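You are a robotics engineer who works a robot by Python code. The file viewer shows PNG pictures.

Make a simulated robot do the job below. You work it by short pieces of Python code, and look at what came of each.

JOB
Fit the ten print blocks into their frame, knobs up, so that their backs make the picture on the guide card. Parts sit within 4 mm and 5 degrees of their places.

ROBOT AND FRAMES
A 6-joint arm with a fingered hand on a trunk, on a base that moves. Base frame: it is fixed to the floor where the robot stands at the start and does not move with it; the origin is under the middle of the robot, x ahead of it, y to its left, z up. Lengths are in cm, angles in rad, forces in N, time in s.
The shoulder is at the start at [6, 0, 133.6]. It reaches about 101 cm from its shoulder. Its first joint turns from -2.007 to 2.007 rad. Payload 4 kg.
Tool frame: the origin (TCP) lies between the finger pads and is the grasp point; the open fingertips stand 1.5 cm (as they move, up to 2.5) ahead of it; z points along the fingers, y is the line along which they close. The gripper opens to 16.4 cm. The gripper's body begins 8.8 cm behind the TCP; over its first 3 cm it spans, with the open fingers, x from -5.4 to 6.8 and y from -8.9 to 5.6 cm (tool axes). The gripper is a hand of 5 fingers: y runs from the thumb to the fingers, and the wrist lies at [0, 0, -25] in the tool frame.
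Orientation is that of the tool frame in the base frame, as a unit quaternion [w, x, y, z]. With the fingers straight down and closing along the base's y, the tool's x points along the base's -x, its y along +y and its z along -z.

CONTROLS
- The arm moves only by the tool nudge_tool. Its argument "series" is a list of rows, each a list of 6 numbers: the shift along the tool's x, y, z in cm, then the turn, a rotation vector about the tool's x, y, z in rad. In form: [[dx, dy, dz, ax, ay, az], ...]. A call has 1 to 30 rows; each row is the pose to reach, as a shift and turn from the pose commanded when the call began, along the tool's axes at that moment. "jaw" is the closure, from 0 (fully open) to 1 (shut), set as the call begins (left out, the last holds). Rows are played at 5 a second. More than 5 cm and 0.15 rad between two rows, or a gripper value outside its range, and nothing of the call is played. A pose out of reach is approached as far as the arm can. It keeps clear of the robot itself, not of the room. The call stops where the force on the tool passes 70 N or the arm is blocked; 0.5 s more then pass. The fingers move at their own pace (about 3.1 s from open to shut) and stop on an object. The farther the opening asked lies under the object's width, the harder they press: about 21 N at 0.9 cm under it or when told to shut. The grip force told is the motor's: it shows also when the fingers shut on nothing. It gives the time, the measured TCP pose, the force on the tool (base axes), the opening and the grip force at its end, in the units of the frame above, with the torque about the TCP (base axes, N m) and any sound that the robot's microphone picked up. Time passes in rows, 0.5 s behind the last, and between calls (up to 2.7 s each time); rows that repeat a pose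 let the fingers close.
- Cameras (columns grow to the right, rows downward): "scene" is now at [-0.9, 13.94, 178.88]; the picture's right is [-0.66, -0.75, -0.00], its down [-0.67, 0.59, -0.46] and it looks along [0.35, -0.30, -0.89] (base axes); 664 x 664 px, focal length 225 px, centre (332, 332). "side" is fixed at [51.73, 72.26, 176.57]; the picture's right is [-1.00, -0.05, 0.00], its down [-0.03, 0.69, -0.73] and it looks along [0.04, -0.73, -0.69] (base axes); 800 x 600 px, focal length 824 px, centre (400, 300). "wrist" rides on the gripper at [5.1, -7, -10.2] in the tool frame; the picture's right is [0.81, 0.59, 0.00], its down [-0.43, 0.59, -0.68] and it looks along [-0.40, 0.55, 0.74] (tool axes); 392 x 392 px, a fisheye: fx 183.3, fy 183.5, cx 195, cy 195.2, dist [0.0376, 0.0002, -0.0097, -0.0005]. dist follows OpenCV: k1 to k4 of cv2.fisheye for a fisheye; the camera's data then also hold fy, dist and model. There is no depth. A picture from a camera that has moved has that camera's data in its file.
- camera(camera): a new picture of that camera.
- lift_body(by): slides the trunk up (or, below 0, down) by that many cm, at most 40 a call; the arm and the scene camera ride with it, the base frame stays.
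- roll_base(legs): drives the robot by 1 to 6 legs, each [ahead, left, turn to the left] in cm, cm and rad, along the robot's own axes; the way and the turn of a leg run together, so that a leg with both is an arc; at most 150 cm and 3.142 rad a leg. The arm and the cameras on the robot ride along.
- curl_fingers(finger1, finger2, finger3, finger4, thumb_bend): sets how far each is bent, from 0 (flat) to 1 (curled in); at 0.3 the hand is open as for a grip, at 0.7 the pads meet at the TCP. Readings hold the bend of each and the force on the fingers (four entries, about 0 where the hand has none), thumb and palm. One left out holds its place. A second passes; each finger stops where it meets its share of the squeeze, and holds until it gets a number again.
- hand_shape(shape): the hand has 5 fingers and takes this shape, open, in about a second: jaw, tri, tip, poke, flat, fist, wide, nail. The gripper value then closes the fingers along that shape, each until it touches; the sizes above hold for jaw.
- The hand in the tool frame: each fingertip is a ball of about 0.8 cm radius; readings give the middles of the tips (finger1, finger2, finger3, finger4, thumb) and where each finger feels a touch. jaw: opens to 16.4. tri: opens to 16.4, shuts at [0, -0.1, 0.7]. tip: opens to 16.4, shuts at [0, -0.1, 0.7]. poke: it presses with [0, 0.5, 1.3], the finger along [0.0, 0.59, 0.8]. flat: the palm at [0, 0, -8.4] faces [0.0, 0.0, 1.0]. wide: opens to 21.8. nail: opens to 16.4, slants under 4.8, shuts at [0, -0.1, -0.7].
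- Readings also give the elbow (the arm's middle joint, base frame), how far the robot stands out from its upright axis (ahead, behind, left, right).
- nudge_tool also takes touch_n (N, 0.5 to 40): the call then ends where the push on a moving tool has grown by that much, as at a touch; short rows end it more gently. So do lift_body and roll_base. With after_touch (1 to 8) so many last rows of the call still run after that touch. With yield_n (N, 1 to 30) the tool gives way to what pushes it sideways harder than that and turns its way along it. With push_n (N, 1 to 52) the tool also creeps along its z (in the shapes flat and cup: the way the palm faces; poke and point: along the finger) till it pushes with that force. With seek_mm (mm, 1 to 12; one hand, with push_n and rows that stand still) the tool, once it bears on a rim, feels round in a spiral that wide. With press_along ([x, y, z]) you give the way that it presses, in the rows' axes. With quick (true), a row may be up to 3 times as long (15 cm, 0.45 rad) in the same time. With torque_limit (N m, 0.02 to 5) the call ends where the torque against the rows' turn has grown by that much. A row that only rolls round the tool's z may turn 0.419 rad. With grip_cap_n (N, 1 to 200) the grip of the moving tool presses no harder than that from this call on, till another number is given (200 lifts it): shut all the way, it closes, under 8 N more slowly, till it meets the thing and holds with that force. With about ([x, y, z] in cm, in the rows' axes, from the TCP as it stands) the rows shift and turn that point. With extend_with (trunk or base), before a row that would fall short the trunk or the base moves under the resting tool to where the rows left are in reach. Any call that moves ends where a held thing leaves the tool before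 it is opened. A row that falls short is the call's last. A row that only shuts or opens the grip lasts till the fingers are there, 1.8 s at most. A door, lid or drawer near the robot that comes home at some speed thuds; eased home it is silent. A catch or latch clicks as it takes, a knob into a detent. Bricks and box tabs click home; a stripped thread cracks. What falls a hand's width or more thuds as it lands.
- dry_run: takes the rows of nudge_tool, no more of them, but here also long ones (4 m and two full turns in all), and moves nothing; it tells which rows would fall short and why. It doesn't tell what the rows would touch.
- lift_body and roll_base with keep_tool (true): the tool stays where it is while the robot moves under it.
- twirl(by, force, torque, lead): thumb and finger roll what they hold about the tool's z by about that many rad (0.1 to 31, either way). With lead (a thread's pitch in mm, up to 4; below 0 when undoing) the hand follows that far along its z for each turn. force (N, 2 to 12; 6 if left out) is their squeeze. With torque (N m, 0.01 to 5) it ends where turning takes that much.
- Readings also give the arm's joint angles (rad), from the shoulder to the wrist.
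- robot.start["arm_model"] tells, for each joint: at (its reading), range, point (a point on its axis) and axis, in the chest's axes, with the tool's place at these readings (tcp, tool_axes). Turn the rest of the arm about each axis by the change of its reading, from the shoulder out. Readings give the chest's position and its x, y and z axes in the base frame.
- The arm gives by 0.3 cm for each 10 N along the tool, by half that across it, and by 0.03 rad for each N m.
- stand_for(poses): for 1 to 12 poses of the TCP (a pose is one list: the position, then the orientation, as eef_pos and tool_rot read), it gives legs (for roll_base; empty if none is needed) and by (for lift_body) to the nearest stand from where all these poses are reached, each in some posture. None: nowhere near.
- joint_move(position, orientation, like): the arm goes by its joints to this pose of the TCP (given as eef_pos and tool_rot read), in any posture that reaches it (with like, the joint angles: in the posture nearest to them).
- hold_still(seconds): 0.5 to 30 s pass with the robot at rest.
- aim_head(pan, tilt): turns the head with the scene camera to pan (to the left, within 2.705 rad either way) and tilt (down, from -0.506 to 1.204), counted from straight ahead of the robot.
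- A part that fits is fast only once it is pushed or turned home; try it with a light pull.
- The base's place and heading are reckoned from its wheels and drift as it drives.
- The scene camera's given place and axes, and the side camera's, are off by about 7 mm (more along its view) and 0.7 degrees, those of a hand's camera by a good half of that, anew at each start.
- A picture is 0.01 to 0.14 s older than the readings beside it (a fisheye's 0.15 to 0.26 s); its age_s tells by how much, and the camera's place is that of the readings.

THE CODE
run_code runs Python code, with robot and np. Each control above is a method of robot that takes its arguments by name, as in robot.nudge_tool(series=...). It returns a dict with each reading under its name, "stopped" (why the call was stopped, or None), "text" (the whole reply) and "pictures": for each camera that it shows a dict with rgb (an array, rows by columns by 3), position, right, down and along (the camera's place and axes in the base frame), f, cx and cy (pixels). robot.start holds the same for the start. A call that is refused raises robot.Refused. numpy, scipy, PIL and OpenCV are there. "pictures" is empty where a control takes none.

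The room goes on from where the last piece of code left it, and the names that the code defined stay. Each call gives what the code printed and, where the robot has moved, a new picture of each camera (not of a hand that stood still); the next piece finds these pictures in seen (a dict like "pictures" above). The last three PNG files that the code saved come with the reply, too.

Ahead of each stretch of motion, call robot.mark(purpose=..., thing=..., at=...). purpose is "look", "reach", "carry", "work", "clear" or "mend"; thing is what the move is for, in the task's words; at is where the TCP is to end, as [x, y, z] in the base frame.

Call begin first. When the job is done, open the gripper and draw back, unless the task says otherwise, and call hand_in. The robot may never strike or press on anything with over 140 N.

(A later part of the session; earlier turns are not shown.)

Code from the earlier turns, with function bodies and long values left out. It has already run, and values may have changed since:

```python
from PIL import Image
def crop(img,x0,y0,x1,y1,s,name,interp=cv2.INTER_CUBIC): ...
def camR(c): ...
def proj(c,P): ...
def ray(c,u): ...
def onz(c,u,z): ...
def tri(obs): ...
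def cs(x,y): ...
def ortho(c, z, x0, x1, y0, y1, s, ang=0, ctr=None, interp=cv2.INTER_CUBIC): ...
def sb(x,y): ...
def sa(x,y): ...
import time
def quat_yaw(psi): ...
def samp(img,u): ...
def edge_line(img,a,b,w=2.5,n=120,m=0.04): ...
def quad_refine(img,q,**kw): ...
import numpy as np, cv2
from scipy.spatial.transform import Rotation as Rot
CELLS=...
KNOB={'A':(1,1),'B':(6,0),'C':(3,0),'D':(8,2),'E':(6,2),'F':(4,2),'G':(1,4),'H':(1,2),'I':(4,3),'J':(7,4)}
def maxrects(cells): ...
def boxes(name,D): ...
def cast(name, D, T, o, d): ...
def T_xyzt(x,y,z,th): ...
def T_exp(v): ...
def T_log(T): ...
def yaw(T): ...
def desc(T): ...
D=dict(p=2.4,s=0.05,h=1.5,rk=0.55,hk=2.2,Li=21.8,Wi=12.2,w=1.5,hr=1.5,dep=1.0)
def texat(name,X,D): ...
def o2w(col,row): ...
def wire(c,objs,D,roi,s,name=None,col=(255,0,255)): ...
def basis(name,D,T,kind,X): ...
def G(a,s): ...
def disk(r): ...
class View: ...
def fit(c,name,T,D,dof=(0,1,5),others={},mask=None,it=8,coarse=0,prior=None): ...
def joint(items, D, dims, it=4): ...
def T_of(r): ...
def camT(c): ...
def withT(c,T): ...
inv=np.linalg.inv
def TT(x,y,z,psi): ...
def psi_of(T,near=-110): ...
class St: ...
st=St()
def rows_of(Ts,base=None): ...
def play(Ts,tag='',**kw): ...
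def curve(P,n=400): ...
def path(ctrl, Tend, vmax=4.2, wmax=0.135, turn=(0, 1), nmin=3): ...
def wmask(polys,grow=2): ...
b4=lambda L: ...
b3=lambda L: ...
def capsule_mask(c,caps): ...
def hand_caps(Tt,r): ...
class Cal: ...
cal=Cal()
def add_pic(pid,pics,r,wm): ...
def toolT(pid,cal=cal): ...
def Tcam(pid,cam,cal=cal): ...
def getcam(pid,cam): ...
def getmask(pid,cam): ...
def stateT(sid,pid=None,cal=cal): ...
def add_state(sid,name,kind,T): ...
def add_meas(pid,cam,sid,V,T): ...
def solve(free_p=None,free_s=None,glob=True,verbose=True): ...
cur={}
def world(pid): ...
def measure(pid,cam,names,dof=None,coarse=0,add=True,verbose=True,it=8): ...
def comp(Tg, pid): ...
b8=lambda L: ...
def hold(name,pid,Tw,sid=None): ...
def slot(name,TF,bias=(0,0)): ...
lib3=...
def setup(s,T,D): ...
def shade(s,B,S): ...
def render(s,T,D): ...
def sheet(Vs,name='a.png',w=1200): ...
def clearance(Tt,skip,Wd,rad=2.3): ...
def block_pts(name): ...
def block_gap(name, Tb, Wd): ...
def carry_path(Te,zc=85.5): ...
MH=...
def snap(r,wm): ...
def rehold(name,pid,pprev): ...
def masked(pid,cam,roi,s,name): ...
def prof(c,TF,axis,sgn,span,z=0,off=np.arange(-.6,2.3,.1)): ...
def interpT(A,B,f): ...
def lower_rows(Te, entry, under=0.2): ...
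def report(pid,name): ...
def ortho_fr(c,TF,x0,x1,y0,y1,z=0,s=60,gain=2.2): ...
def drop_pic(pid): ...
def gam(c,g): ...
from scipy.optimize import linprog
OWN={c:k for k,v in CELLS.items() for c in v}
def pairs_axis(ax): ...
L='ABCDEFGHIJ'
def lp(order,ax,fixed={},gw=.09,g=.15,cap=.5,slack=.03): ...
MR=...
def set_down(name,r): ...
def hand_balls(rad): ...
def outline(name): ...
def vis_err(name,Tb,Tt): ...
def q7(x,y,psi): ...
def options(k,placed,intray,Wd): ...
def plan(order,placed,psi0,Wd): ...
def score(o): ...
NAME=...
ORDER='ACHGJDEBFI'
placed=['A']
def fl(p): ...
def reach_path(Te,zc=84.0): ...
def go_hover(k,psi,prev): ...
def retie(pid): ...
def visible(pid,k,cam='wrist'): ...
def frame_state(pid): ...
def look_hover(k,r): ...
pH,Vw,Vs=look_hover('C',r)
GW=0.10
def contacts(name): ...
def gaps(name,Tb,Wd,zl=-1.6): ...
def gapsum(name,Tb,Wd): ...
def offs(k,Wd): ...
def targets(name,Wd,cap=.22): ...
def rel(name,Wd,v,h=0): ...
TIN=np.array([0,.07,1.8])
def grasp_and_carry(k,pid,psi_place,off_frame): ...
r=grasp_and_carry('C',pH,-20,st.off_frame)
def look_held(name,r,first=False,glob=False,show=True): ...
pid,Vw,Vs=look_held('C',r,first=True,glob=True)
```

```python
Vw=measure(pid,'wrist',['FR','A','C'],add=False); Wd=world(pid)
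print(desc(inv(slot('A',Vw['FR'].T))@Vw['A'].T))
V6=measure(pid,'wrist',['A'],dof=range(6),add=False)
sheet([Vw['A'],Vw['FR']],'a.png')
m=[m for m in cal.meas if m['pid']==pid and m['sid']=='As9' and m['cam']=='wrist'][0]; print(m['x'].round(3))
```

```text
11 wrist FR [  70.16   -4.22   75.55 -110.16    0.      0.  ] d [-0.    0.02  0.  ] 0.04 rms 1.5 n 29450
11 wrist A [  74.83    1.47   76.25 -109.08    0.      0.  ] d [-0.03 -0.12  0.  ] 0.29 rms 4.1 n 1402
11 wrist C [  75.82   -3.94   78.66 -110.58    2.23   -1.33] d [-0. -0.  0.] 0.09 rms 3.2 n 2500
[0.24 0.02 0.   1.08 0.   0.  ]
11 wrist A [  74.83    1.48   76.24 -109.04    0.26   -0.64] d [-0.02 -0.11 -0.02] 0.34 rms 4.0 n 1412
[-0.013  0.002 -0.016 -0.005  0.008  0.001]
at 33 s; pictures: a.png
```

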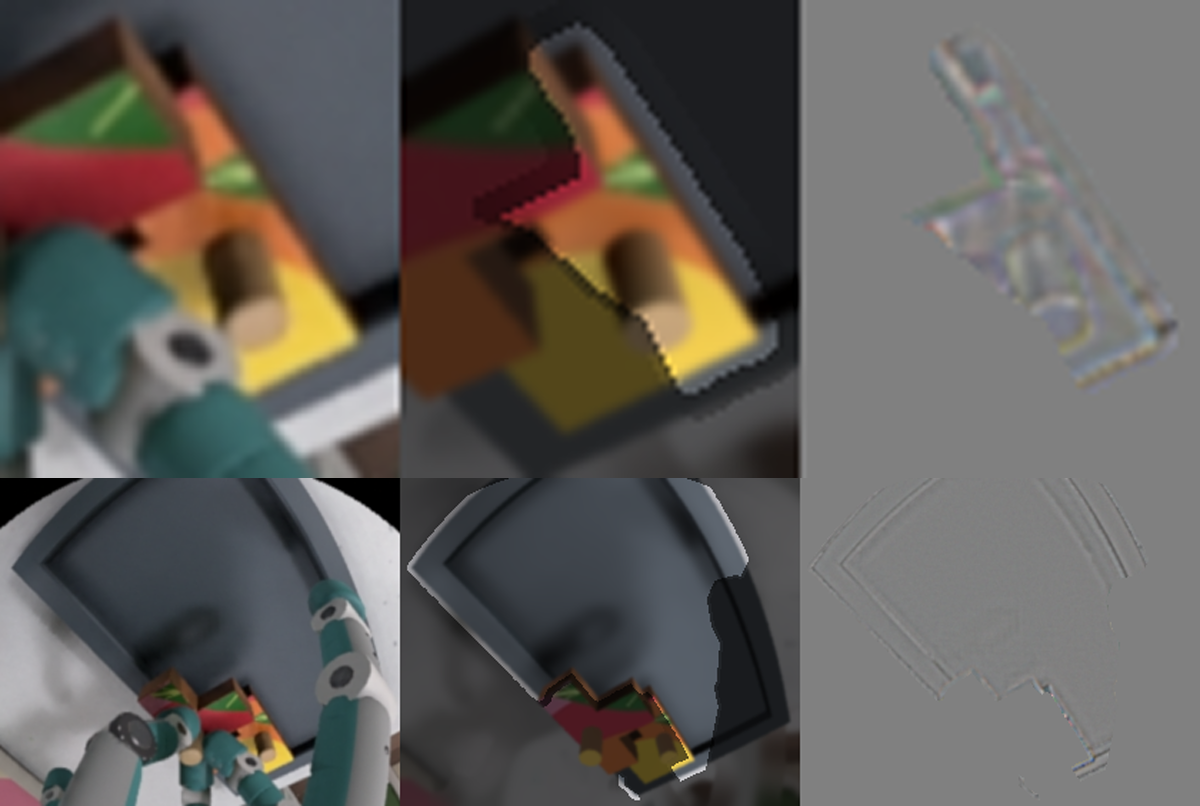

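```python
lib4=r'''
NB=22
CL=[np.arange(0,5),np.arange(5,9),np.arange(9,14),np.array([14,19,20,21]),np.array([15]),np.arange(16,19)]
CID=np.zeros(NB,int)
for i,c in enumerate(CL): CID[c]=i
if 'cast0' not in globals(): cast0=cast; basis0=basis
def cast(name,D,T,o,d):
    if name!='FR': return cast0(name,D,T,o,d)
    R=T[:3,:3]; ol=((o-T[:3,3])@R).astype(np.float32); dl=(d@R.astype(np.float32)); ch=D['ch']
    t=np.full(len(d),1e6,np.float32); kind=np.zeros(len(d),np.int8); dd=[np.ascontiguousarray(dl[:,i]) for i in range(3)]
    iv=[1/np.where(np.abs(v)<1e-9,np.float32(1e-9),v) for v in dd]
    for bi,(lo,hi) in enumerate(boxes(name,D)):
        n=[];f=[]
        for i in range(3):
            a=np.float32(lo[i]-ol[i])*iv[i]; b=np.float32(hi[i]-ol[i])*iv[i]; n.append(np.minimum(a,b)); f.append(np.maximum(a,b))
        tn=np.maximum(np.maximum(n[0],n[1]),n[2]); tf=np.minimum(np.minimum(f[0],f[1]),f[2]); ix=np.nonzero((tn<=tf)&(tn>0))[0]
        tn=tn[ix]; tf=tf[ix]
        k=np.where(tn==n[2][ix],8 if bi==4 else 1,np.where(tn==n[0][ix],np.where(dd[0][ix]<0,2,3),np.where(dd[1][ix]<0,4,5))).astype(np.int8)
        if bi<4:
            for kk,ax,sg in((9,0,1),(10,0,-1),(11,1,1),(12,1,-1)):
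                c=sg*(hi[ax] if sg>0 else lo[ax])-ch; den=sg*dd[ax][ix]+dd[2][ix]; den=np.where(np.abs(den)<1e-9,np.float32(1e-9),den)
                tp=np.float32(c-sg*ol[ax]-ol[2])/den; e=(den<0)&(tp>tn); tn=np.where(e,tp,tn); k=np.where(e,np.int8(kk),k); tf=np.where(den>0,np.minimum(tf,tp),tf)
        h=(tn<=tf)&(tn<t[ix]-1e-4); t[ix[h]]=tn[h]; kind[ix[h]]=k[h]
    return t,kind,ol+dl*t[:,None]
def basis(name,D,T,kind,X):
    B=basis0(name,D,T,kind,X)
    if name=='FR':
        R=T[:3,:3]
        for k,n in {9:R[:,0],10:-R[:,0],11:R[:,1],12:-R[:,1]}.items(): B[kind==k,19:22]=[1,n[0],n[1]]
    return B
'''
exec(lib4); exec(lib3.replace("CL=[slice(0,5),slice(5,9),slice(9,14),slice(14,15),slice(15,16),slice(16,19)]","").replace("CID=np.concatenate([np.full(c.stop-c.start,i) for i,c in enumerate(CL)])","").replace("c0[14]=c0[15]=","c0[19]=c0[14]=c0[15]="))
D['ch']=0.12
HIST={1:{'A':'A0'},2:{'A':'A1'},3:{'A':'A1'},4:{'A':'Ah4'},5:{'A':'Ah5'},6:{'A':'Ah6'},7:{'A':'Ah7'},8:{'A':'Ah8'},9:{'A':'As9'},10:{'A':'As9'},11:{'A':'As9','C':'Ch11'}}
now=dict(cur)
def at(pid): cur.clear(); cur.update({k:k+'0' for k in list(L)+['FR']}); cur.update(HIST[pid])
items=[]
for p_,cam,dof in [(2,'side',(0,1,5)),(5,'wrist',range(6)),(9,'wrist',range(6)),(11,'wrist',range(6))]:
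    at(p_); V=measure(p_,cam,['FR'],add=False,verbose=False)['FR']; items.append([V,V.T,tuple(dof)])
D3=joint(items,D,['Li','Wi','w','ch','dep','hr'],7)
for I in items: print(desc(I[1]))
cur.clear(); cur.update(now)
sheet([items[3][0],items[2][0]],'a.png',1500)
```

```text
{'Li': (21.741, 0.002), 'Wi': (12.088, 0.002), 'w': (1.604, 0.001), 'ch': (0.158, 0.001), 'dep': (1.172, 0.005), 'hr': (1.67, 0.004)} 1.5305722
[  70.17   -4.36   75.55 -110.21    0.      0.  ]
[  70.13   -4.24   75.57 -110.15   -0.12   -0.14]
[  70.14   -4.25   75.7  -110.22   -0.36    0.07]
[  70.17   -4.21   75.78 -110.16    0.22   -0.06]
at 33 s; pictures: a.png
```

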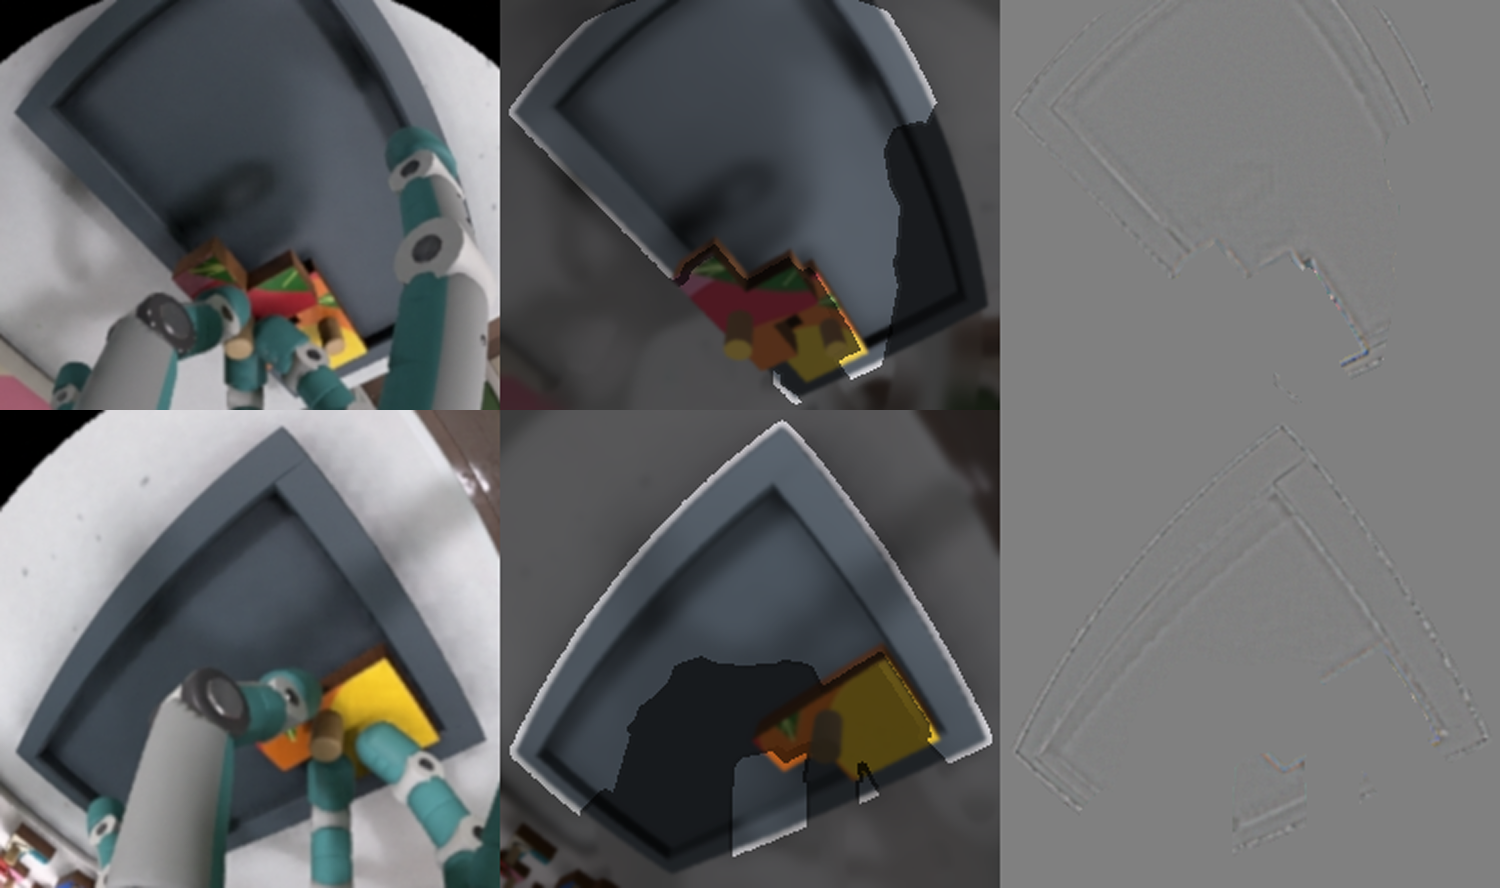

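```python
D.update(Li=21.72,Wi=12.11,w=1.6,ch=0.16,dep=1.15,hr=1.66)
cal.z['fr']+=0.13
src_solve=True
def redo(pids):
    now=dict(cur)
    for p_ in pids:
        at(p_)
        for cam in('wrist','side'):
            ks=[cal.state[m['sid']]['name'] for m in cal.meas if m['pid']==p_ and m['cam']==cam]
            ks=[k for k in ks if k=='FR' or cal.state[cur[k]]['kind']!='tray']
            if ks: measure(p_,cam,ks,dof=(0,1,5) if cam=='side' else None,verbose=False,it=5)
    cur.clear(); cur.update(now)
t0=time.time()
for rep in range(2): redo(range(1,12)); solve()
print(time.time()-t0)
d0=D['dep']
for dep in (0.95,1.05,1.15,1.25):
    D['dep']=dep; solve(verbose=False); print(dep,round(sum(6*m['chi']**2 for m in cal.meas),1),[(m['pid'],m['cam'][0],round(m['chi'],1)) for m in cal.meas if m['sid']=='As9'],offs('A',world(11)).round(3))
D['dep']=d0; solve()
for p_ in (5,6,7,8): print(p_,desc(inv(slot('A',stateT('FR0')))@stateT(f'Ah{p_}',p_)))
print([(m['pid'],m['cam'][0],m['sid'],round(m['chi'],1)) for m in cal.meas if m['chi']>1.0])
```

```text
cost 222.6 n 77 side [-0.513  0.146  0.403 -0.001  0.     0.002] 
 mount [ 0.071 -0.25  -0.33   0.002  0.004  0.006] [0.043 0.051 0.056 0.001 0.001 0.001] z {'tray': 75.72, 'fr': 75.69} [0.07 0.07]
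cost 225.8 n 77 side [-0.502  0.128  0.399 -0.001  0.     0.002] 
 mount [ 0.075 -0.249 -0.328  0.002  0.004  0.005] [0.043 0.051 0.056 0.001 0.001 0.001] z {'tray': 75.72, 'fr': 75.69} [0.07 0.07]
117.22399425506592
0.95 309.9 [(9, 'w', 2.0), (10, 's', 1.9), (11, 'w', 3.5), (11, 's', 2.0)] [ 0.105 -0.011  0.015]
1.05 198.6 [(9, 'w', 0.9), (10, 's', 1.1), (11, 'w', 1.9), (11, 's', 1.1)] [0.128 0.012 0.015]
1.15 166.9 [(9, 'w', 0.7), (10, 's', 0.9), (11, 'w', 1.1), (11, 's', 0.9)] [0.147 0.034 0.014]
1.25 201.7 [(9, 'w', 1.5), (10, 's', 1.6), (11, 'w', 1.1), (11, 's', 1.5)] [0.164 0.053 0.014]
cost 225.8 n 77 side [-0.502  0.128  0.399 -0.001  0.     0.002] 
 mount [ 0.075 -0.249 -0.328  0.002  0.004  0.005] [0.043 0.051 0.056 0.001 0.001 0.001] z {'tray': 75.72, 'fr': 75.69} [0.07 0.07]
5 [-0.24 -0.47  2.4  -0.22  1.06  1.12]
6 [-0.04  0.    0.81 -0.7  -0.29 -5.15]
7 [ 0.11 -0.07  0.13 -0.51 -0.2  -0.05]
8 [ 0.02 -0.05  0.18  0.33 -0.06  0.53]
[(3, 'w', 'A1', 1.3), (3, 'w', 'B0', 1.3), (3, 'w', 'C0', 1.3), (3, 'w', 'E0', 1.0), (10, 'w', 'C0', 1.0), (10, 'w', 'D0', 1.1), (11, 'w', 'As9', 1.1)]
at 33 s; pictures: none, as the robot has not moved
```

```python
GW=0.12; pid=11; Wd=world(pid); print(desc(inv(slot('C',Wd['FR']))@Wd['C']),gapsum('C',Wd['C'],Wd))
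def cmd_for(name,pid,Tb,level=1.0):
    # command that brings the held block to Tb; level<1 keeps part of its tilt
    Wd=world(pid); Tt=toolT(pid); B=Wd[name]; Tc=cal.pic[pid]['cmd']
    Rz=Rot.from_euler('z',yaw(Tb)-yaw(B)).as_matrix(); dR=Tb[:3,:3]@(Rz@B[:3,:3]).T
    dR=Rot.from_rotvec(Rot.from_matrix(dR).as_rotvec()*level).as_matrix()@Rz
    bot=np.array([0,0,-1.6,1]); b0=(B@bot)[:3]; b1=(Tb@bot)[:3]
    o=np.eye(4); o[:3,:3]=dR@Tc[:3,:3]; o[:3,3]=b1+dR@(Tt[:3,3]-b0)+(Tc[:3,3]-Tt[:3,3]); return o
def rows_block(name,pid,pts,level=1.0):
    Wd=world(pid); return [cmd_for(name,pid,rel(name,Wd,p[:3],p[3]),level*(p[4] if len(p)>4 else 1)) for p in pts]
pts=[(.9,.25,0,2.3,.35),(1.9,0,0,2.15,.7),(2.65,-.15,0,1.9),(2.8,-.2,0,1.4),(2.8,-.2,0,.85),(2.75,-.05,0,.4),(2.55,.06,0,.28),(2.1,.07,0,.28),(1.6,.07,0,.28),(1.1,.07,0,.28),(.6,.07,0,.28),(.15,.07,0,.28),(-.1,.07,0,.25),(-.2,.07,0,.18),(-.2,.07,0,.05),(-.2,.07,0,-.05)]
Ts=rows_block('C',pid,pts); print(desc(st.cmd),desc(Ts[-1]),clearance(Ts[-1],'C',Wd,2.0))
robot.mark(purpose='carry',thing=NAME['C'],at=fl(Ts[-1][:3,3]))
r=play(Ts,'setC',touch_n=4)
```

```text
[ 0.17  0.42  2.48 -0.48  0.4   2.63] {'L:A': 0.12, 'near:A': 0.42, 'far:W': -0.25}
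[ 75.4   -4.07  80.51 160.27   0.     0.  ] [ 75.12  -3.56  77.97 160.76   2.34  -1.27] (0.44, 'A', 2)
setC t 36.7 stop None pos [75.16, -3.65, 78.11] err [ 0.04 -0.09  0.14] [ 0.49 -0.2   0.04] F [-1.0, 0.2, 0.1] w 0.53 gf 8.0
at 37 s; pictures: scene, wrist, side
```

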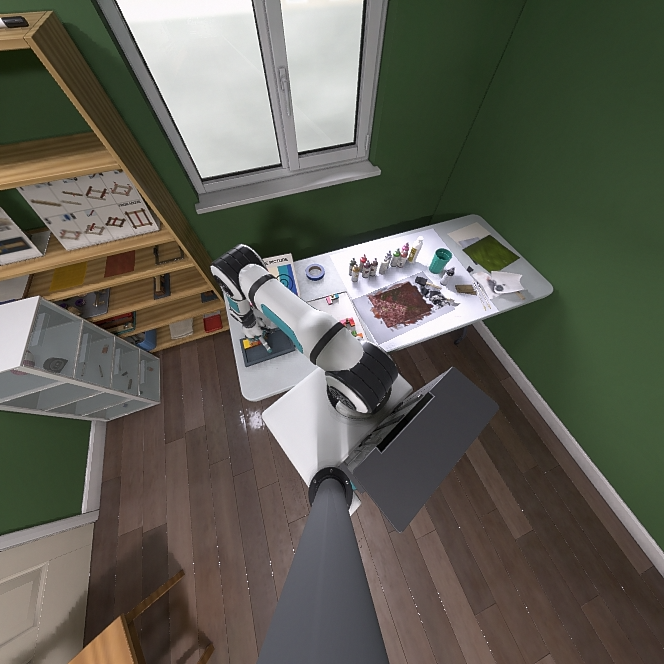

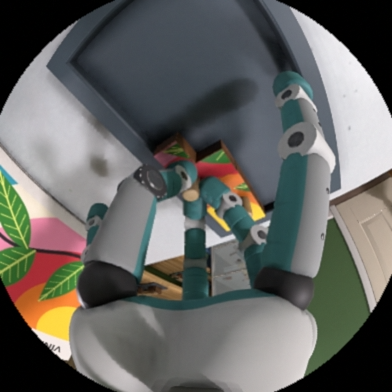

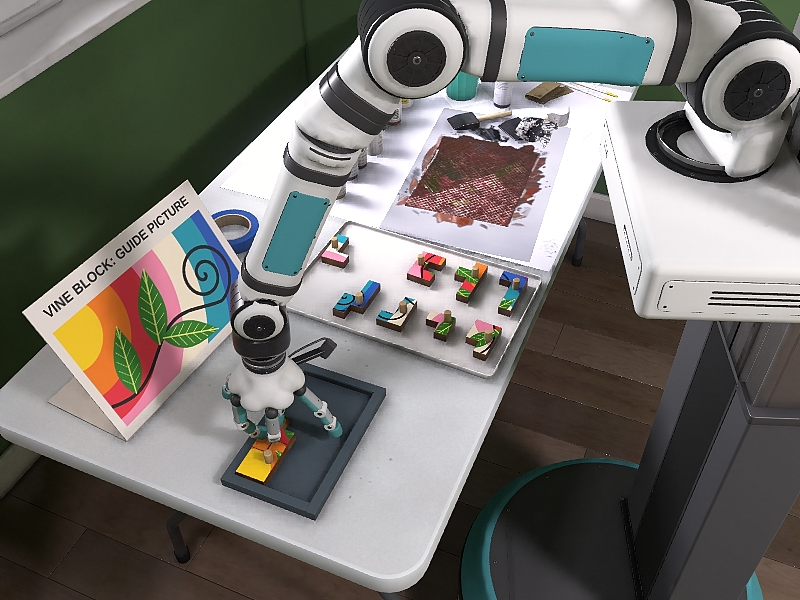

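```python
def restate(names,pid):
    for j in names:
        T=stateT(cur[j],pid); sid=f'{j}{cal.state[cur[j]]["kind"][0]}{pid}'; add_state(sid,j,cal.state[cur[j]]['kind'],T); cur[j]=sid
def look_held(name,r,first=False,glob=False,moved=(),show=True):
    pp=max(cal.pic); pid=snap(r,MH)
    if first: hold(name,pid,toolT(pid)@st.Tin)
    else: rehold(name,pid,pp)
    restate(moved,pid); free=[cur[name]]+[cur[j] for j in moved]
    ex=[j for j in placed if visible(pid,j)>.3]; exs=[j for j in placed if visible(pid,j,'side')>.3]
    for i in range(3 if first or moved else 2):
        if i==0: _=measure(pid,'wrist',['FR'],coarse=2,verbose=False); solve([pid],[],glob=False)
        Vw=measure(pid,'wrist',[name,'FR',*ex],coarse=1.5*(i==0),verbose=False,it=6); solve([pid],free,glob=False)
        Vs=measure(pid,'side',['FR',*exs]+([name] if visible(pid,name,'side')>.12 else []),dof=(0,1,5),verbose=False,it=6)
        solve([pid],free,glob=False)
    if glob: solve()
    report(pid,name); Wd=world(pid); HIST[pid]=dict(cur)
    print('wrist only',desc(inv(slot(name,Vw['FR'].T))@Vw[name].T),'sd',cal.sd[('s',cur[name])].round(3),'n',Vw[name].n,Vs[name].n if name in Vs else 0,'frame',desc(Wd['FR']))
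    print('gaps',gapsum(name,Wd[name],Wd)); frame_state(pid)
    if show:
        cw=getcam(pid,'wrist'); a=wire(cw,Wd,D,(120,100,280,250),5); cs_=getcam(pid,'side'); u=proj(cs_,Wd[name][:3,3]).astype(int)
        b=wire(cs_,Wd,D,(u[0]-37,u[1]-35,u[0]+38,u[1]+40),10); Image.fromarray(np.concatenate([a,b],1)).save('a.png')
    st.pid=pid; return pid,Vw,Vs
pid,Vw,Vs=look_held('C',r,moved=['A'])
```

```text
chi [('w', 'Ch12', 0.8), ('w', 'FR0', 0.5), ('w', 'As12', 0.6), ('s', 'FR0', 0.5), ('s', 'As12', 0.9), ('s', 'Ch12', 0.8)] noise [ 0.023  0.125  0.179 -0.     0.     0.001]
tool [ 75.32  -3.66  78.01 160.7    2.6   -1.02] cmd [ 75.12  -3.56  77.97 160.76   2.34  -1.27]
in tool [ -0.16   0.15   1.81 -89.67  -3.65  -1.02] vs slot [-0.08  0.08  0.07  0.6   0.91  0.88]
wrist only [-0.07  0.07  0.11  0.73  0.61  1.25] sd [0.016 0.014 0.026 0.006 0.007 0.004] n 2561 731 frame [  70.16   -4.25   75.69 -110.19    0.     -0.  ]
gaps {'L:A': 0.07, 'near:A': 0.11, 'far:W': 0.03}
   A vs slot [-0.04  0.06 -0.01]
at 37 s; pictures: a.png
```

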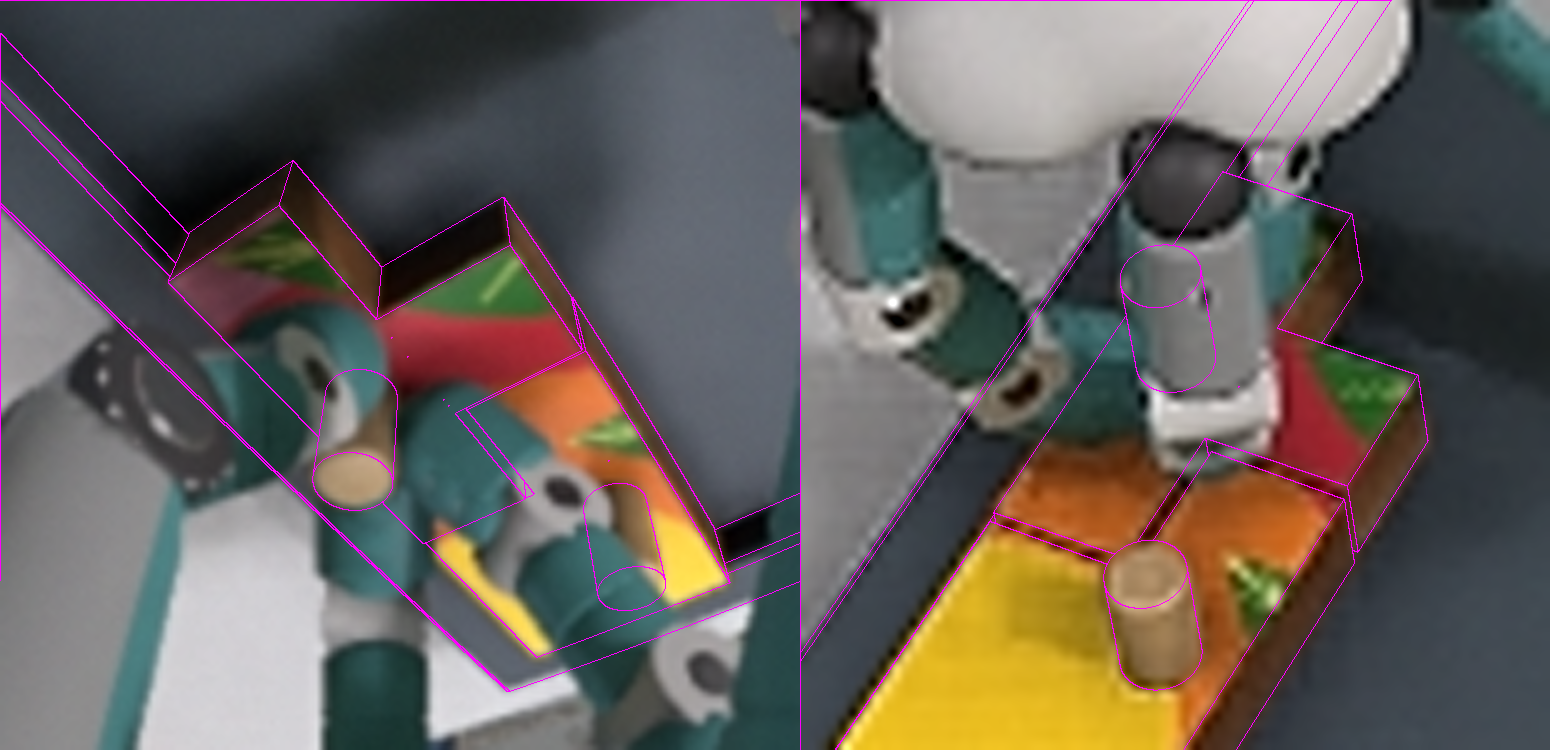

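```python
def release(k,pid):
    T=toolT(pid); robot.mark(purpose='clear',thing=NAME[k],at=fl(T[:3,3]+[0,0,5]))
    Tw=stateT(cur[k],pid); r=play([st.cmd.copy()],'open'+k,jaw=0.865); assert r['stopped'] is None and r['grip_width']>1.8
    sid=f'{k}s{pid}'; add_state(sid,k,'set',Tw); cur[k]=sid; placed.append(k)
    st.off_frame=np.zeros(3); st.cmd=T.copy()
release('C',pid); st.off_tray=np.array([.05,.25,.27])
r=go_hover('H',-18,'C')
```

```text
openC t 38.2 stop None pos [75.19, -3.66, 78.11] err [ 0.07 -0.1   0.14] [ 0.49 -0.2   0.04] F [-0.5, 0.3, 0.2] w 2.27 gf 0.1
15 rows; least gap (2.19, 'H', 10) first [-0.02 -0.02  1.79] [-0.85 -1.    4.79]
hoverH t 42.2 stop None pos [43.99, -40.57, 81.32] err [-0.16  0.03  0.08] [ 0.04  0.23 -0.06] F [-0.3, 0.1, 0.1] w 2.62 gf 0.0
at 42 s; pictures: scene, wrist, side
```

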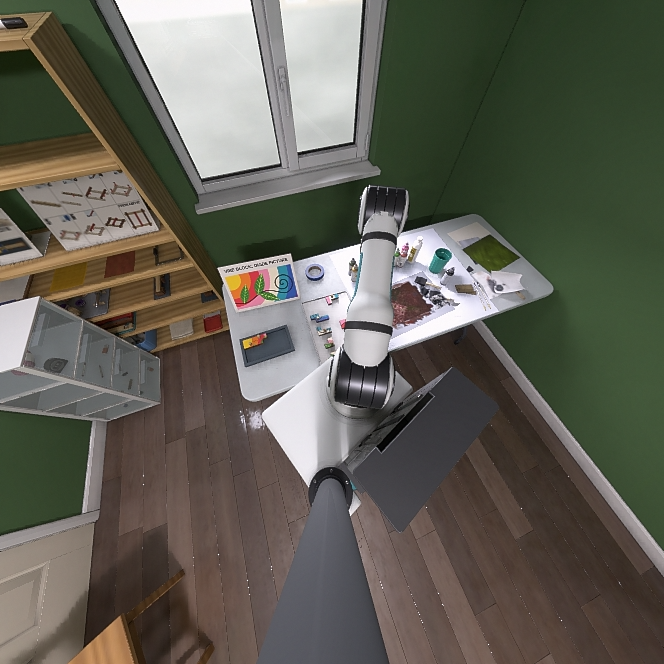

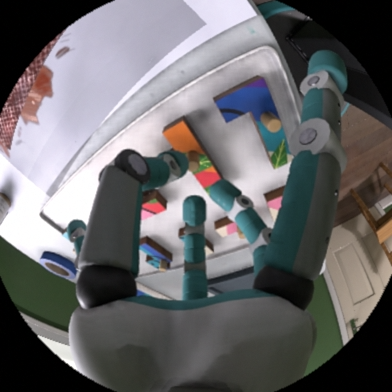

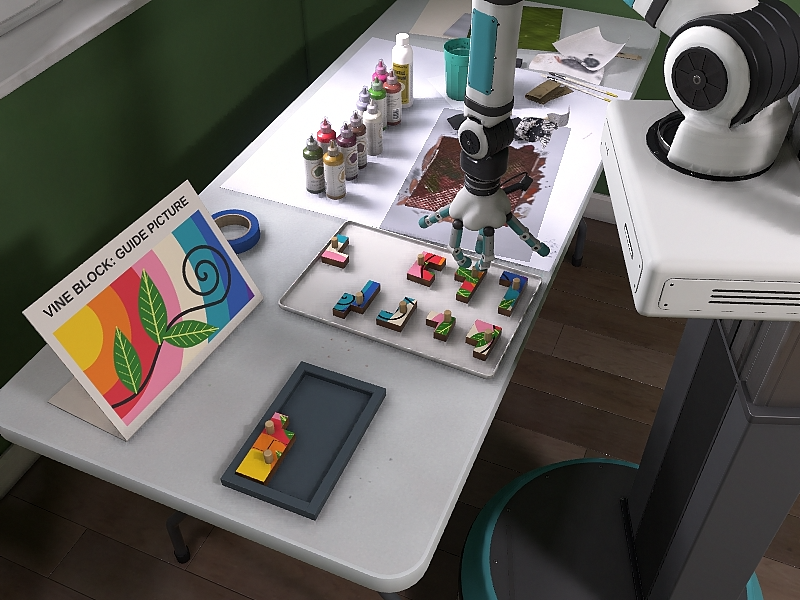

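```python
def look_hover(k,r):
    pid=snap(r,MR); restate(placed,pid); Wd=world(pid); tp=toolT(pid)[:3,3]
    near=[j for j in L if j not in placed and (j==k or (np.linalg.norm(Wd[j][:2,3]-tp[:2])<17 and visible(pid,j)>.45))]
    Vs=measure(pid,'side',['FR']+[j for j in L if visible(pid,j,'side')>.6 and (j in placed or j in near)],coarse=1,it=6)
    Vw=measure(pid,'wrist',near,coarse=2,it=6); solve([pid],[cur[j] for j in placed],glob=False)
    _=measure(pid,'side',placed,verbose=False,it=5); solve([pid],[cur[j] for j in placed],glob=False); HIST[pid]=dict(cur)
    print('chi',[(m['cam'][0],m['sid'],round(m['chi'],1)) for m in cal.meas if m['pid']==pid],'noise',cal.noise[pid].round(3))
    print('tool',desc(toolT(pid)),'cmd',desc(st.cmd),k,desc(world(pid)[k])); frame_state(pid)
    a=wire(getcam(pid,'wrist'),world(pid),D,(110,70,290,230),4); b=ortho_fr(getcam(pid,'side'),world(pid)['FR'],-13.5,13.5,-8,8,s=40,gain=1.3)
    Image.fromarray(np.concatenate([a,b[:640]],1)).save('a.png'); st.pid=pid
    return pid,Vw,Vs
pH,Vw,Vs=look_hover('H',r)
print(targets('H',world(pH)))
for ax in(0,1):
    _,x,pl=lp(ORDER,ax,{k:offs(k,world(pH))[ax] for k in placed},gw=GW); print('   ',' '.join(f'{k}:{x[k]:+.2f}/{pl[k]:.2f}' for k in ORDER))
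```

```text
13 side FR [  70.15   -4.25   75.69 -110.17    0.      0.  ] d [-0.01  0.    0.  ] 0.02 rms 1.8 n 14498
13 side A [  74.95    1.71   76.14 -110.28    0.      0.  ] d [-0.01  0.01  0.  ] -0.09 rms 3.5 n 1890
13 side C [  75.59   -3.59   76.14 -110.28    0.      0.  ] d [-0.01  0.02  0.  ] -0.69 rms 3.5 n 1450
13 side H [ 44.1  -40.88  75.72  66.39   0.     0.  ] d [ 0.   -0.03  0.  ] 0.04 rms 4.5 n 1101
13 side J [  36.81  -37.85   75.72 -112.65    0.      0.  ] d [0.   0.01 0.  ] -0.03 rms 4.2 n 1313
13 wrist H [ 44.08 -40.66  75.72  66.41   0.     0.  ] d [-0.01  0.19  0.  ] 0.06 rms 2.7 n 2090
13 wrist J [  36.77  -37.63   75.72 -112.45    0.      0.  ] d [-0.04  0.23  0.  ] 0.17 rms 2.5 n 3835
chi [('s', 'FR0', 0.4), ('s', 'H0', 0.4), ('s', 'J0', 0.4), ('w', 'H0', 0.7), ('w', 'J0', 1.1), ('s', 'As13', 0.8), ('s', 'Cs13', 0.3)] noise [-0.087 -0.178  0.026  0.    -0.001 -0.   ]
tool [ 44.09 -40.86  81.14 161.75  -0.08  -0.21] cmd [ 44.15 -40.6   81.24 162.     0.     0.  ] H [ 44.1  -40.85  75.72  66.36   0.     0.  ]
   A vs slot [-0.05  0.04 -0.17]
   C vs slot [-0.1   0.07 -0.1 ]
(array([ 0.1       , -0.04035648, -0.        ]), array([0.03, 0.16, 0.  ]), array([0.22, 0.22]))
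    A:-0.05/0.50 C:-0.10/0.50 H:+0.03/0.50 G:-0.09/0.30 J:+0.09/0.50 D:+0.09/0.50 E:+0.20/0.50 B:+0.20/0.49 F:+0.20/0.47 I:+0.20/0.48
    A:+0.04/0.50 C:+0.07/0.50 H:+0.16/0.50 G:-0.09/0.43 J:-0.09/0.50 D:-0.20/0.36 E:-0.20/0.50 B:+0.09/0.47 F:+0.19/0.50 I:-0.09/0.43
at 42 s; pictures: a.png
```

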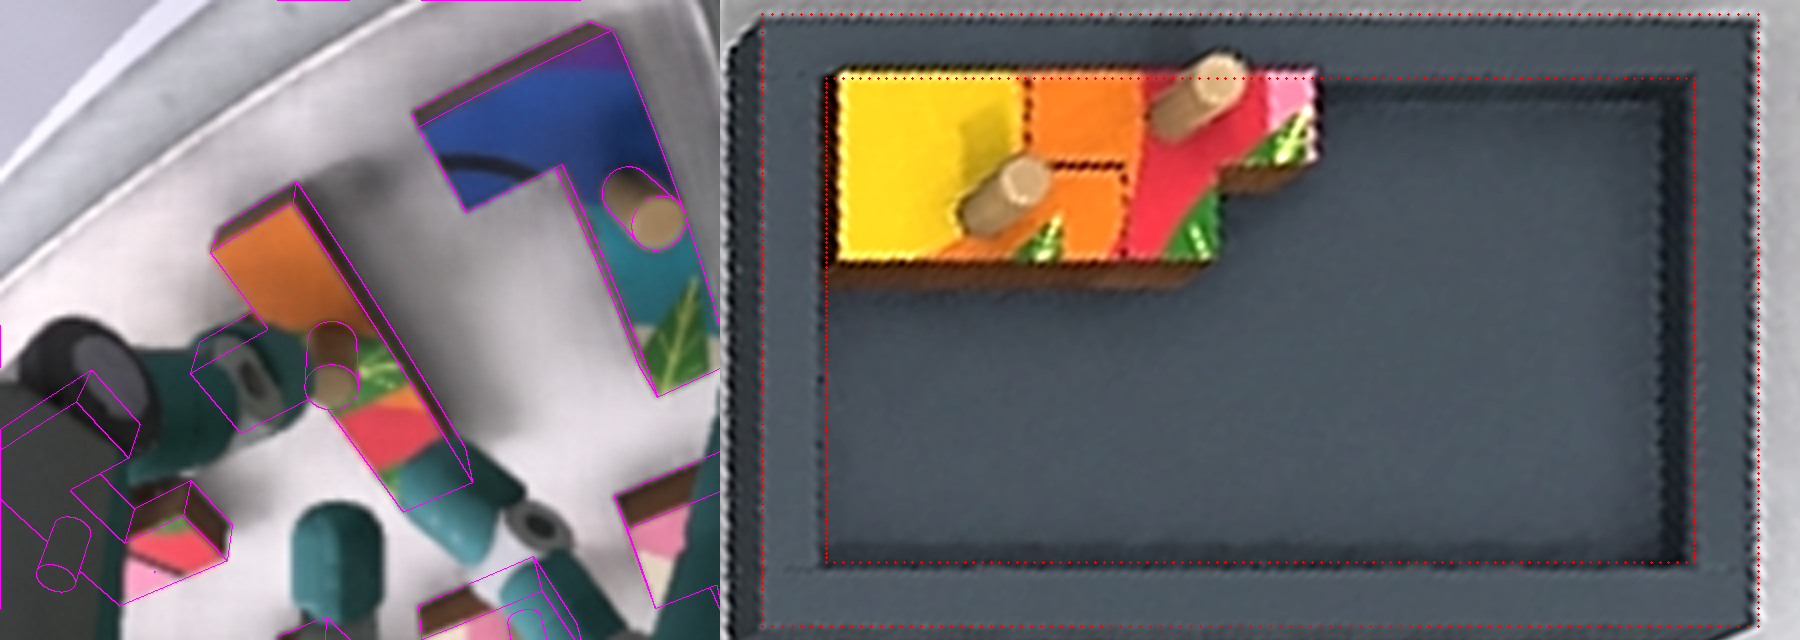

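```python
def carry_path(Te,zc=85.3):
    s=st.cmd[:3,3]; e=Te[:3,3]; up=lambda p,z:np.array([p[0],p[1],z])
    return path([up(s,s[2]+3.5),up(s,zc),up(s*.7+e*.3,zc+.5),up(s*.3+e*.7,zc+.5),up(e,zc),up(e,e[2]+2)],Te,turn=(.09,.92),vmax=4.2,wmax=.144)
TIN=np.array([-.08,.1,1.85])
def grasp_and_carry(k,pid,psi_place,ent=None,h=2.3):
    Wd=world(pid); p=Wd[k][:3,3]; psi=psi_of(st.cmd); Tg=TT(p[0],p[1],p[2]+1.92,psi); Tg[:3,3]-=Tg[:3,:3]@[0,.07,0]
    Te=st.cmd.copy(); Te[:3,3]+=Tg[:3,3]-toolT(pid)[:3,3]; print('shift',(Te[:3,3]-st.cmd[:3,3]).round(2),'gap',clearance(Tg,k,Wd,2.15))
    assert np.linalg.norm(Te[:2,3]-st.cmd[:2,3])<.8
    st.off_tray=st.cmd[:3,3]-toolT(pid)[:3,3]
    Tt=toolT(pid).copy(); Tt[:3,3]=Tg[:3,3]; Tin=inv(Tt)@Wd[k]; Tin[:3,3]=TIN; st.Tin=Tin
    e2,fin,mg=targets(k,Wd); ent=e2 if ent is None else ent; print('entry',np.round(ent,3),'final',fin.round(2),'margins',mg.round(2))
    Tp=rel(k,Wd,ent,h)@inv(Tin); pp=psi_of(Tp,psi_place)-(psi_of(Tt,psi)-psi); Tc=TT(*Tp[:3,3],pp)
    c0=st.cmd; st.cmd=Te; Tcs=carry_path(Tc); st.cmd=c0; Wo={j:T for j,T in Wd.items() if j!=k}
    hg=min(clearance(T,k,Wo,1.3) for T in Tcs); bg=min([block_gap(k,T@Tin,Wo) for T in Tcs])
    print(len(Tcs),'rows, psi',round(pp,1),'hand gap',hg,'block gap',bg); assert len(Tcs)<=30 and hg[0]>.8 and bg[0]>.5
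    Ts=[]
    for f,g in((.2,.7),(.55,1),(.85,1),(1,1)):
        T=interpT(st.cmd,Te,g); T[2,3]=st.cmd[2,3]+f*(Te[2,3]-st.cmd[2,3]); Ts.append(T)
    r=play(Ts,'down'+k); assert r['stopped'] is None
    r=play([st.cmd.copy()],'close'+k,jaw=1.0,grip_cap_n=12); print(r['finger forces'],r['fingertips']); ff=r['finger forces']
    assert r['stopped'] is None and min(ff[1],ff[2],ff[4])>1.0 and .4<r['grip_width']<1.3
    robot.mark(purpose='carry',thing=NAME[k],at=fl(rel(k,Wd,fin)[:3,3]+[0,0,1.8]))
    r=play(Tcs,'carry'+k); print(r['finger forces']); return r
r=grasp_and_carry('H',pH,-195,ent=(.45,-.35,0))
```

```text
shift [-0.02 -0.06 -3.51] gap (2.06, 'G', 25)
entry [ 0.45 -0.35  0.  ] final [0.03 0.16 0.  ] margins [0.22 0.22]
26 rows, psi -194.5 hand gap (1.41, 'A', 0) block gap (1.07, 'A')
downH t 43.5 stop None pos [43.94, -40.62, 77.69] err [-0.19  0.04 -0.04] [0.24 0.08 0.05] F [0.5, 0.8, 0.4] w 2.62 gf 0.1
closeH t 44.8 stop None pos [43.95, -40.63, 77.69] err [-0.18  0.03 -0.04] [0.24 0.08 0.05] F [0.3, 0.5, -0.4] w 0.8 gf 8.2
[0.0, 4.8, 5.9, 0.1, 8.5, 0.0] [[10.75, -3.46, -0.67], [0.61, 0.84, 0.53], [-0.71, 1.02, 0.62], [-10.87, -3.5, -0.75], [-0.02, -1.3, 0.65]]
carryH t 51.2 stop None pos [72.19, 2.1, 80.15] err [-0.07 -0.17 -0.14] [0.14 0.21 0.18] F [0.4, 0.1, -0.8] w 0.75 gf 12.4
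[0.0, 6.1, 8.3, 0.0, 11.8, 0.0]
at 51 s; pictures: scene, wrist, side
```

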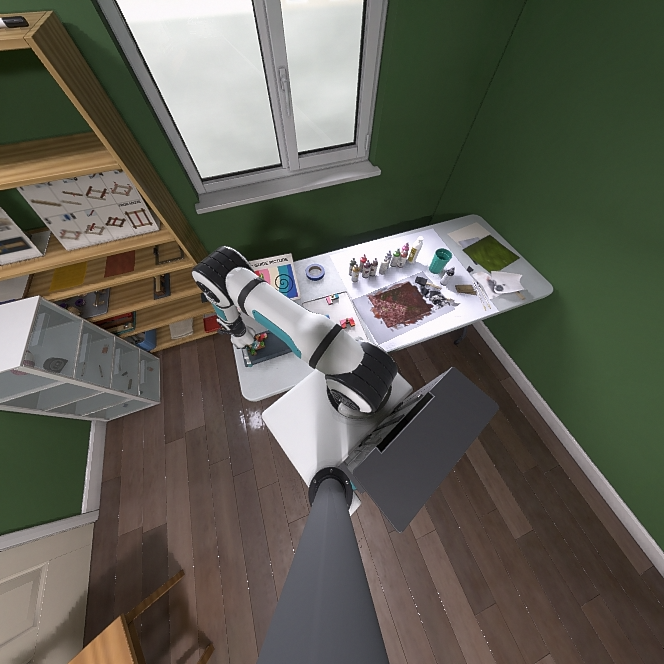

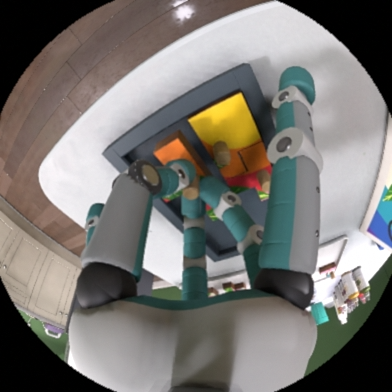

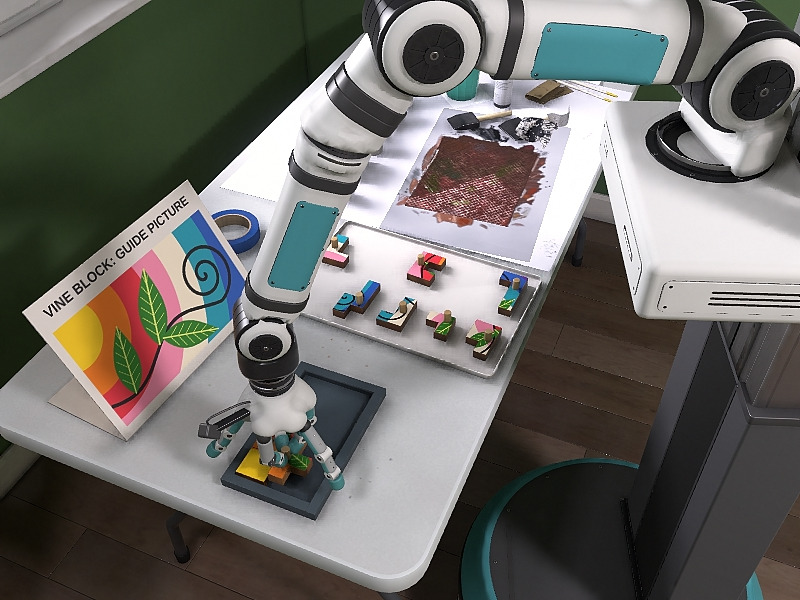

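```python
pid,Vw,Vs=look_held('H',r,first=True,glob=True)
```

```text
cost 283.3 n 97 side [-0.547  0.088  0.398 -0.001  0.     0.002] 
 mount [ 0.06  -0.246 -0.322  0.002  0.004  0.006] [0.037 0.049 0.054 0.001 0.001 0.001] z {'tray': 75.73, 'fr': 75.71} [0.07 0.07]
chi [('w', 'Hh14', 0.2), ('w', 'FR0', 0.9), ('w', 'As13', 1.0), ('w', 'Cs13', 0.6), ('s', 'FR0', 0.5), ('s', 'As13', 0.4), ('s', 'Hh14', 0.4)] noise [-0.134 -0.094  0.036 -0.    -0.001 -0.   ]
tool [ 72.23   2.43  80.13 -14.5   -0.45   0.32] cmd [ 72.26   2.27  80.29 -14.54   0.     0.  ]
in tool [-0.13 -0.04  1.82 93.88 -0.37  0.47] vs slot [ 0.17 -0.54  2.16  1.83  0.65  0.22]
wrist only [ 0.15 -0.53  2.16  1.8   0.67  0.16] sd [0.032 0.032 0.069 0.005 0.004 0.003] n 1732 933 frame [  70.18   -4.27   75.71 -110.22    0.     -0.  ]
gaps {'L:W': 0.24, 'far:A': 0.66, 'far:C': 0.58}
   A vs slot [-0.06  0.07  0.06]
   C vs slot [-0.11  0.07 -0.13]
at 51 s; pictures: a.png
```

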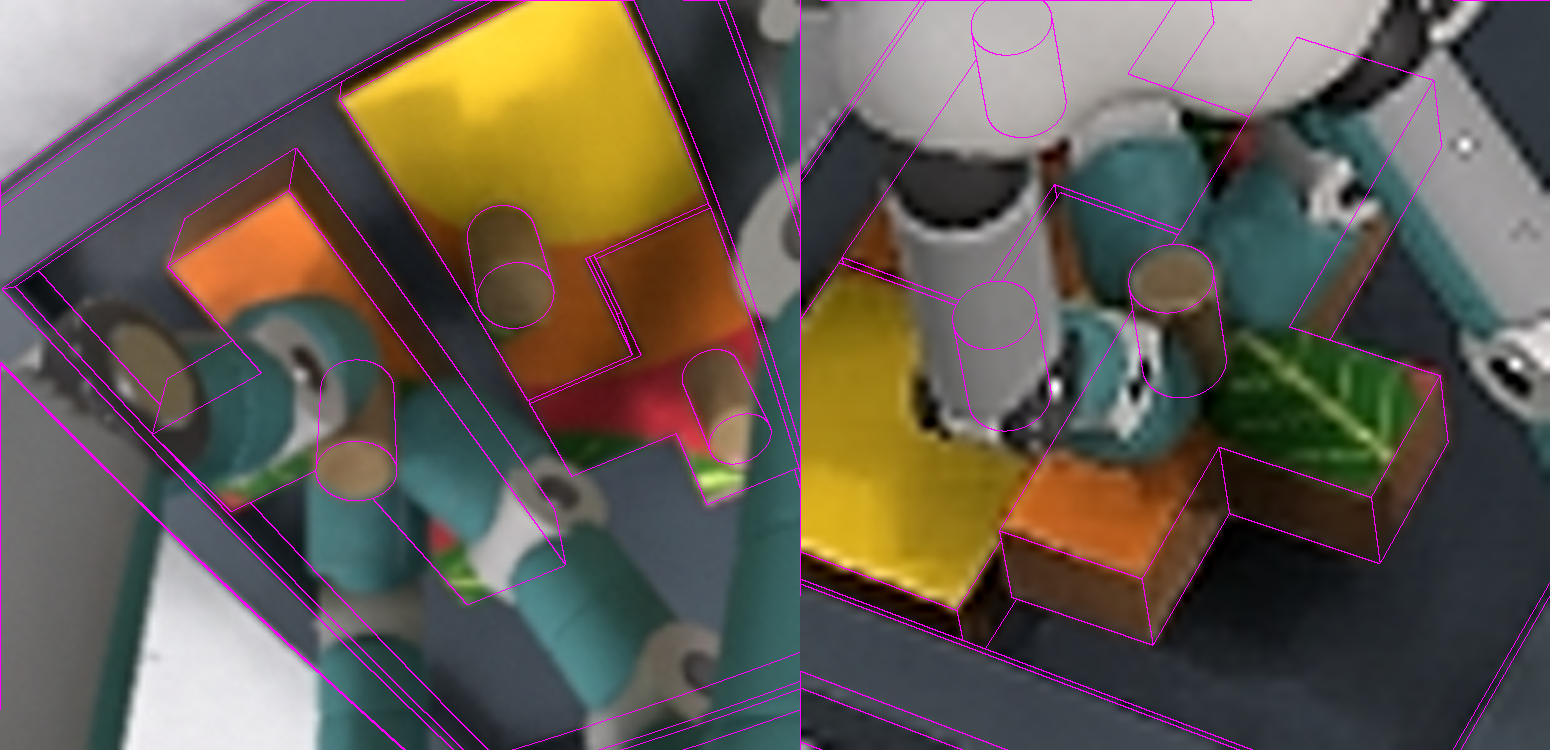

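```python
def set_rows(name,pid,ent,fin,level=1.0,h1=None):
    Wd=world(pid); B=inv(slot(name,Wd['FR']))@Wd[name]; b=(B@[0,0,-1.6,1])[:3]; v0=np.array([b[0],b[1],yaw(B)]); h0=B[2,3]; ent=np.array(ent,float); fin=np.array(fin,float)
    mix=lambda a,b,f:a*(1-f)+b*f; pts=[]
    if h1 is None: pts+=[(*mix(v0,ent,.6),h0-.1,.6),(*ent,min(h0-.2,1.9))]
    pts+=[(*ent,1.5),(*ent,1.1),(*ent,.7),(*mix(ent,fin,.5),.4),(*fin,.25),(*fin,.1),(*fin,-.05)]
    return rows_block(name,pid,pts,level)
Ts=set_rows('H',pid,(.2,-.35,0),(.03,.25,0),level=0); print(clearance(rel('H',world(pid),(.03,.25,0))@inv(inv(toolT(pid))@world(pid)['H']),'H',world(pid),1.95))
robot.mark(purpose='carry',thing=NAME['H'],at=fl(Ts[-1][:3,3]))
r=play(Ts,'setH',touch_n=4)
```

```text
(0.39, 'A', 0)
setH t 53.9 stop stopped in row 9: the force on the tool changed by as much as was asked; the commanded pose now lies on the row's line, as far along as the tool got pos [72.89, 2.06, 78.03] err [0. 0. 0.] [0. 0. 0.] F [-1.1, 0.9, 0.2] w 0.74 gf 12.2
at 54 s; pictures: scene, wrist, side
```

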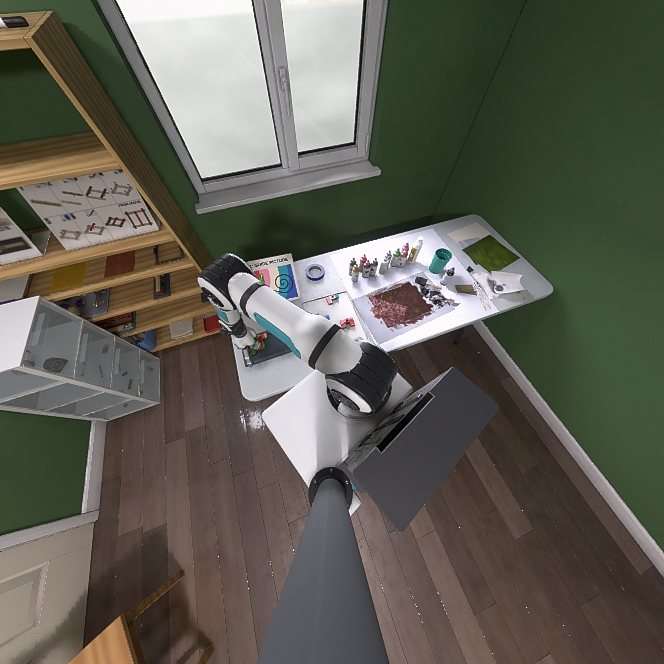

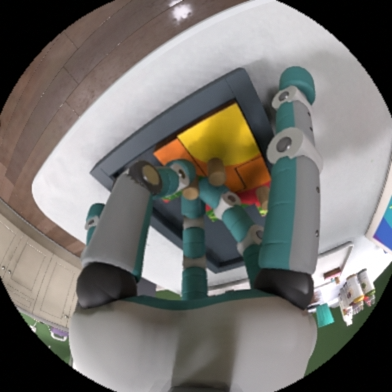

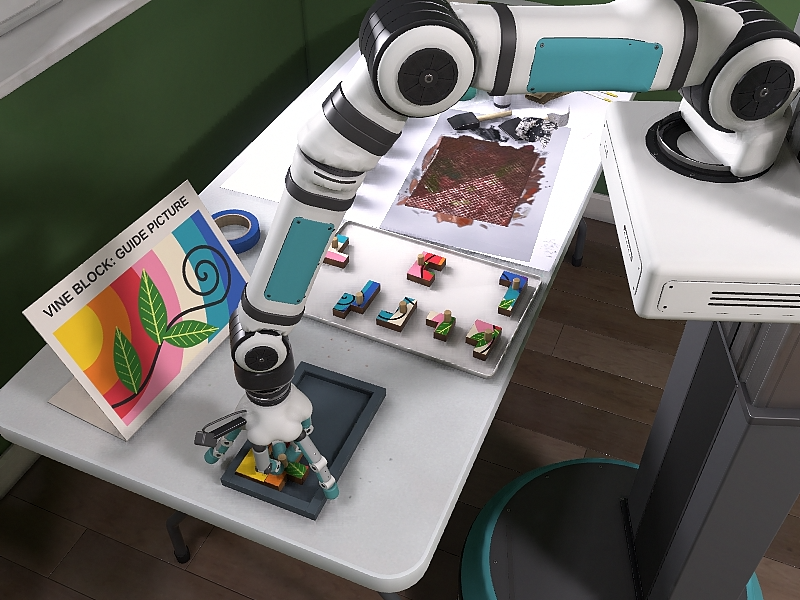

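```python
pid,Vw,Vs=look_held('H',r,moved=['A','C'])
```

```text
chi [('w', 'Hh15', 0.8), ('w', 'FR0', 0.5), ('w', 'As15', 0.7), ('w', 'Cs15', 0.5), ('s', 'FR0', 0.4), ('s', 'As15', 0.6), ('s', 'Hh15', 0.8)] noise [-0.093 -0.048  0.059 -0.     0.001 -0.001]
tool [ 72.93   2.27  78.   -16.25  -0.47   0.15] cmd [ 72.89   2.06  78.03 -16.21  -0.24  -0.08]
in tool [-0.16 -0.07  1.77 94.02  0.22  0.03] vs slot [ 0.06  0.14  0.07 -0.04 -0.01  0.71]
wrist only [ 0.05  0.17  0.1  -0.15  0.11  0.63] sd [0.013 0.013 0.023 0.006 0.004 0.003] n 1439 830 frame [  70.18   -4.27   75.71 -110.22    0.     -0.  ]
gaps {'L:W': 0.18, 'far:A': 0.09, 'far:C': 0.08}
   A vs slot [-0.06  0.07 -0.  ]
   C vs slot [-0.05  0.06  0.04]
at 54 s; pictures: a.png
```

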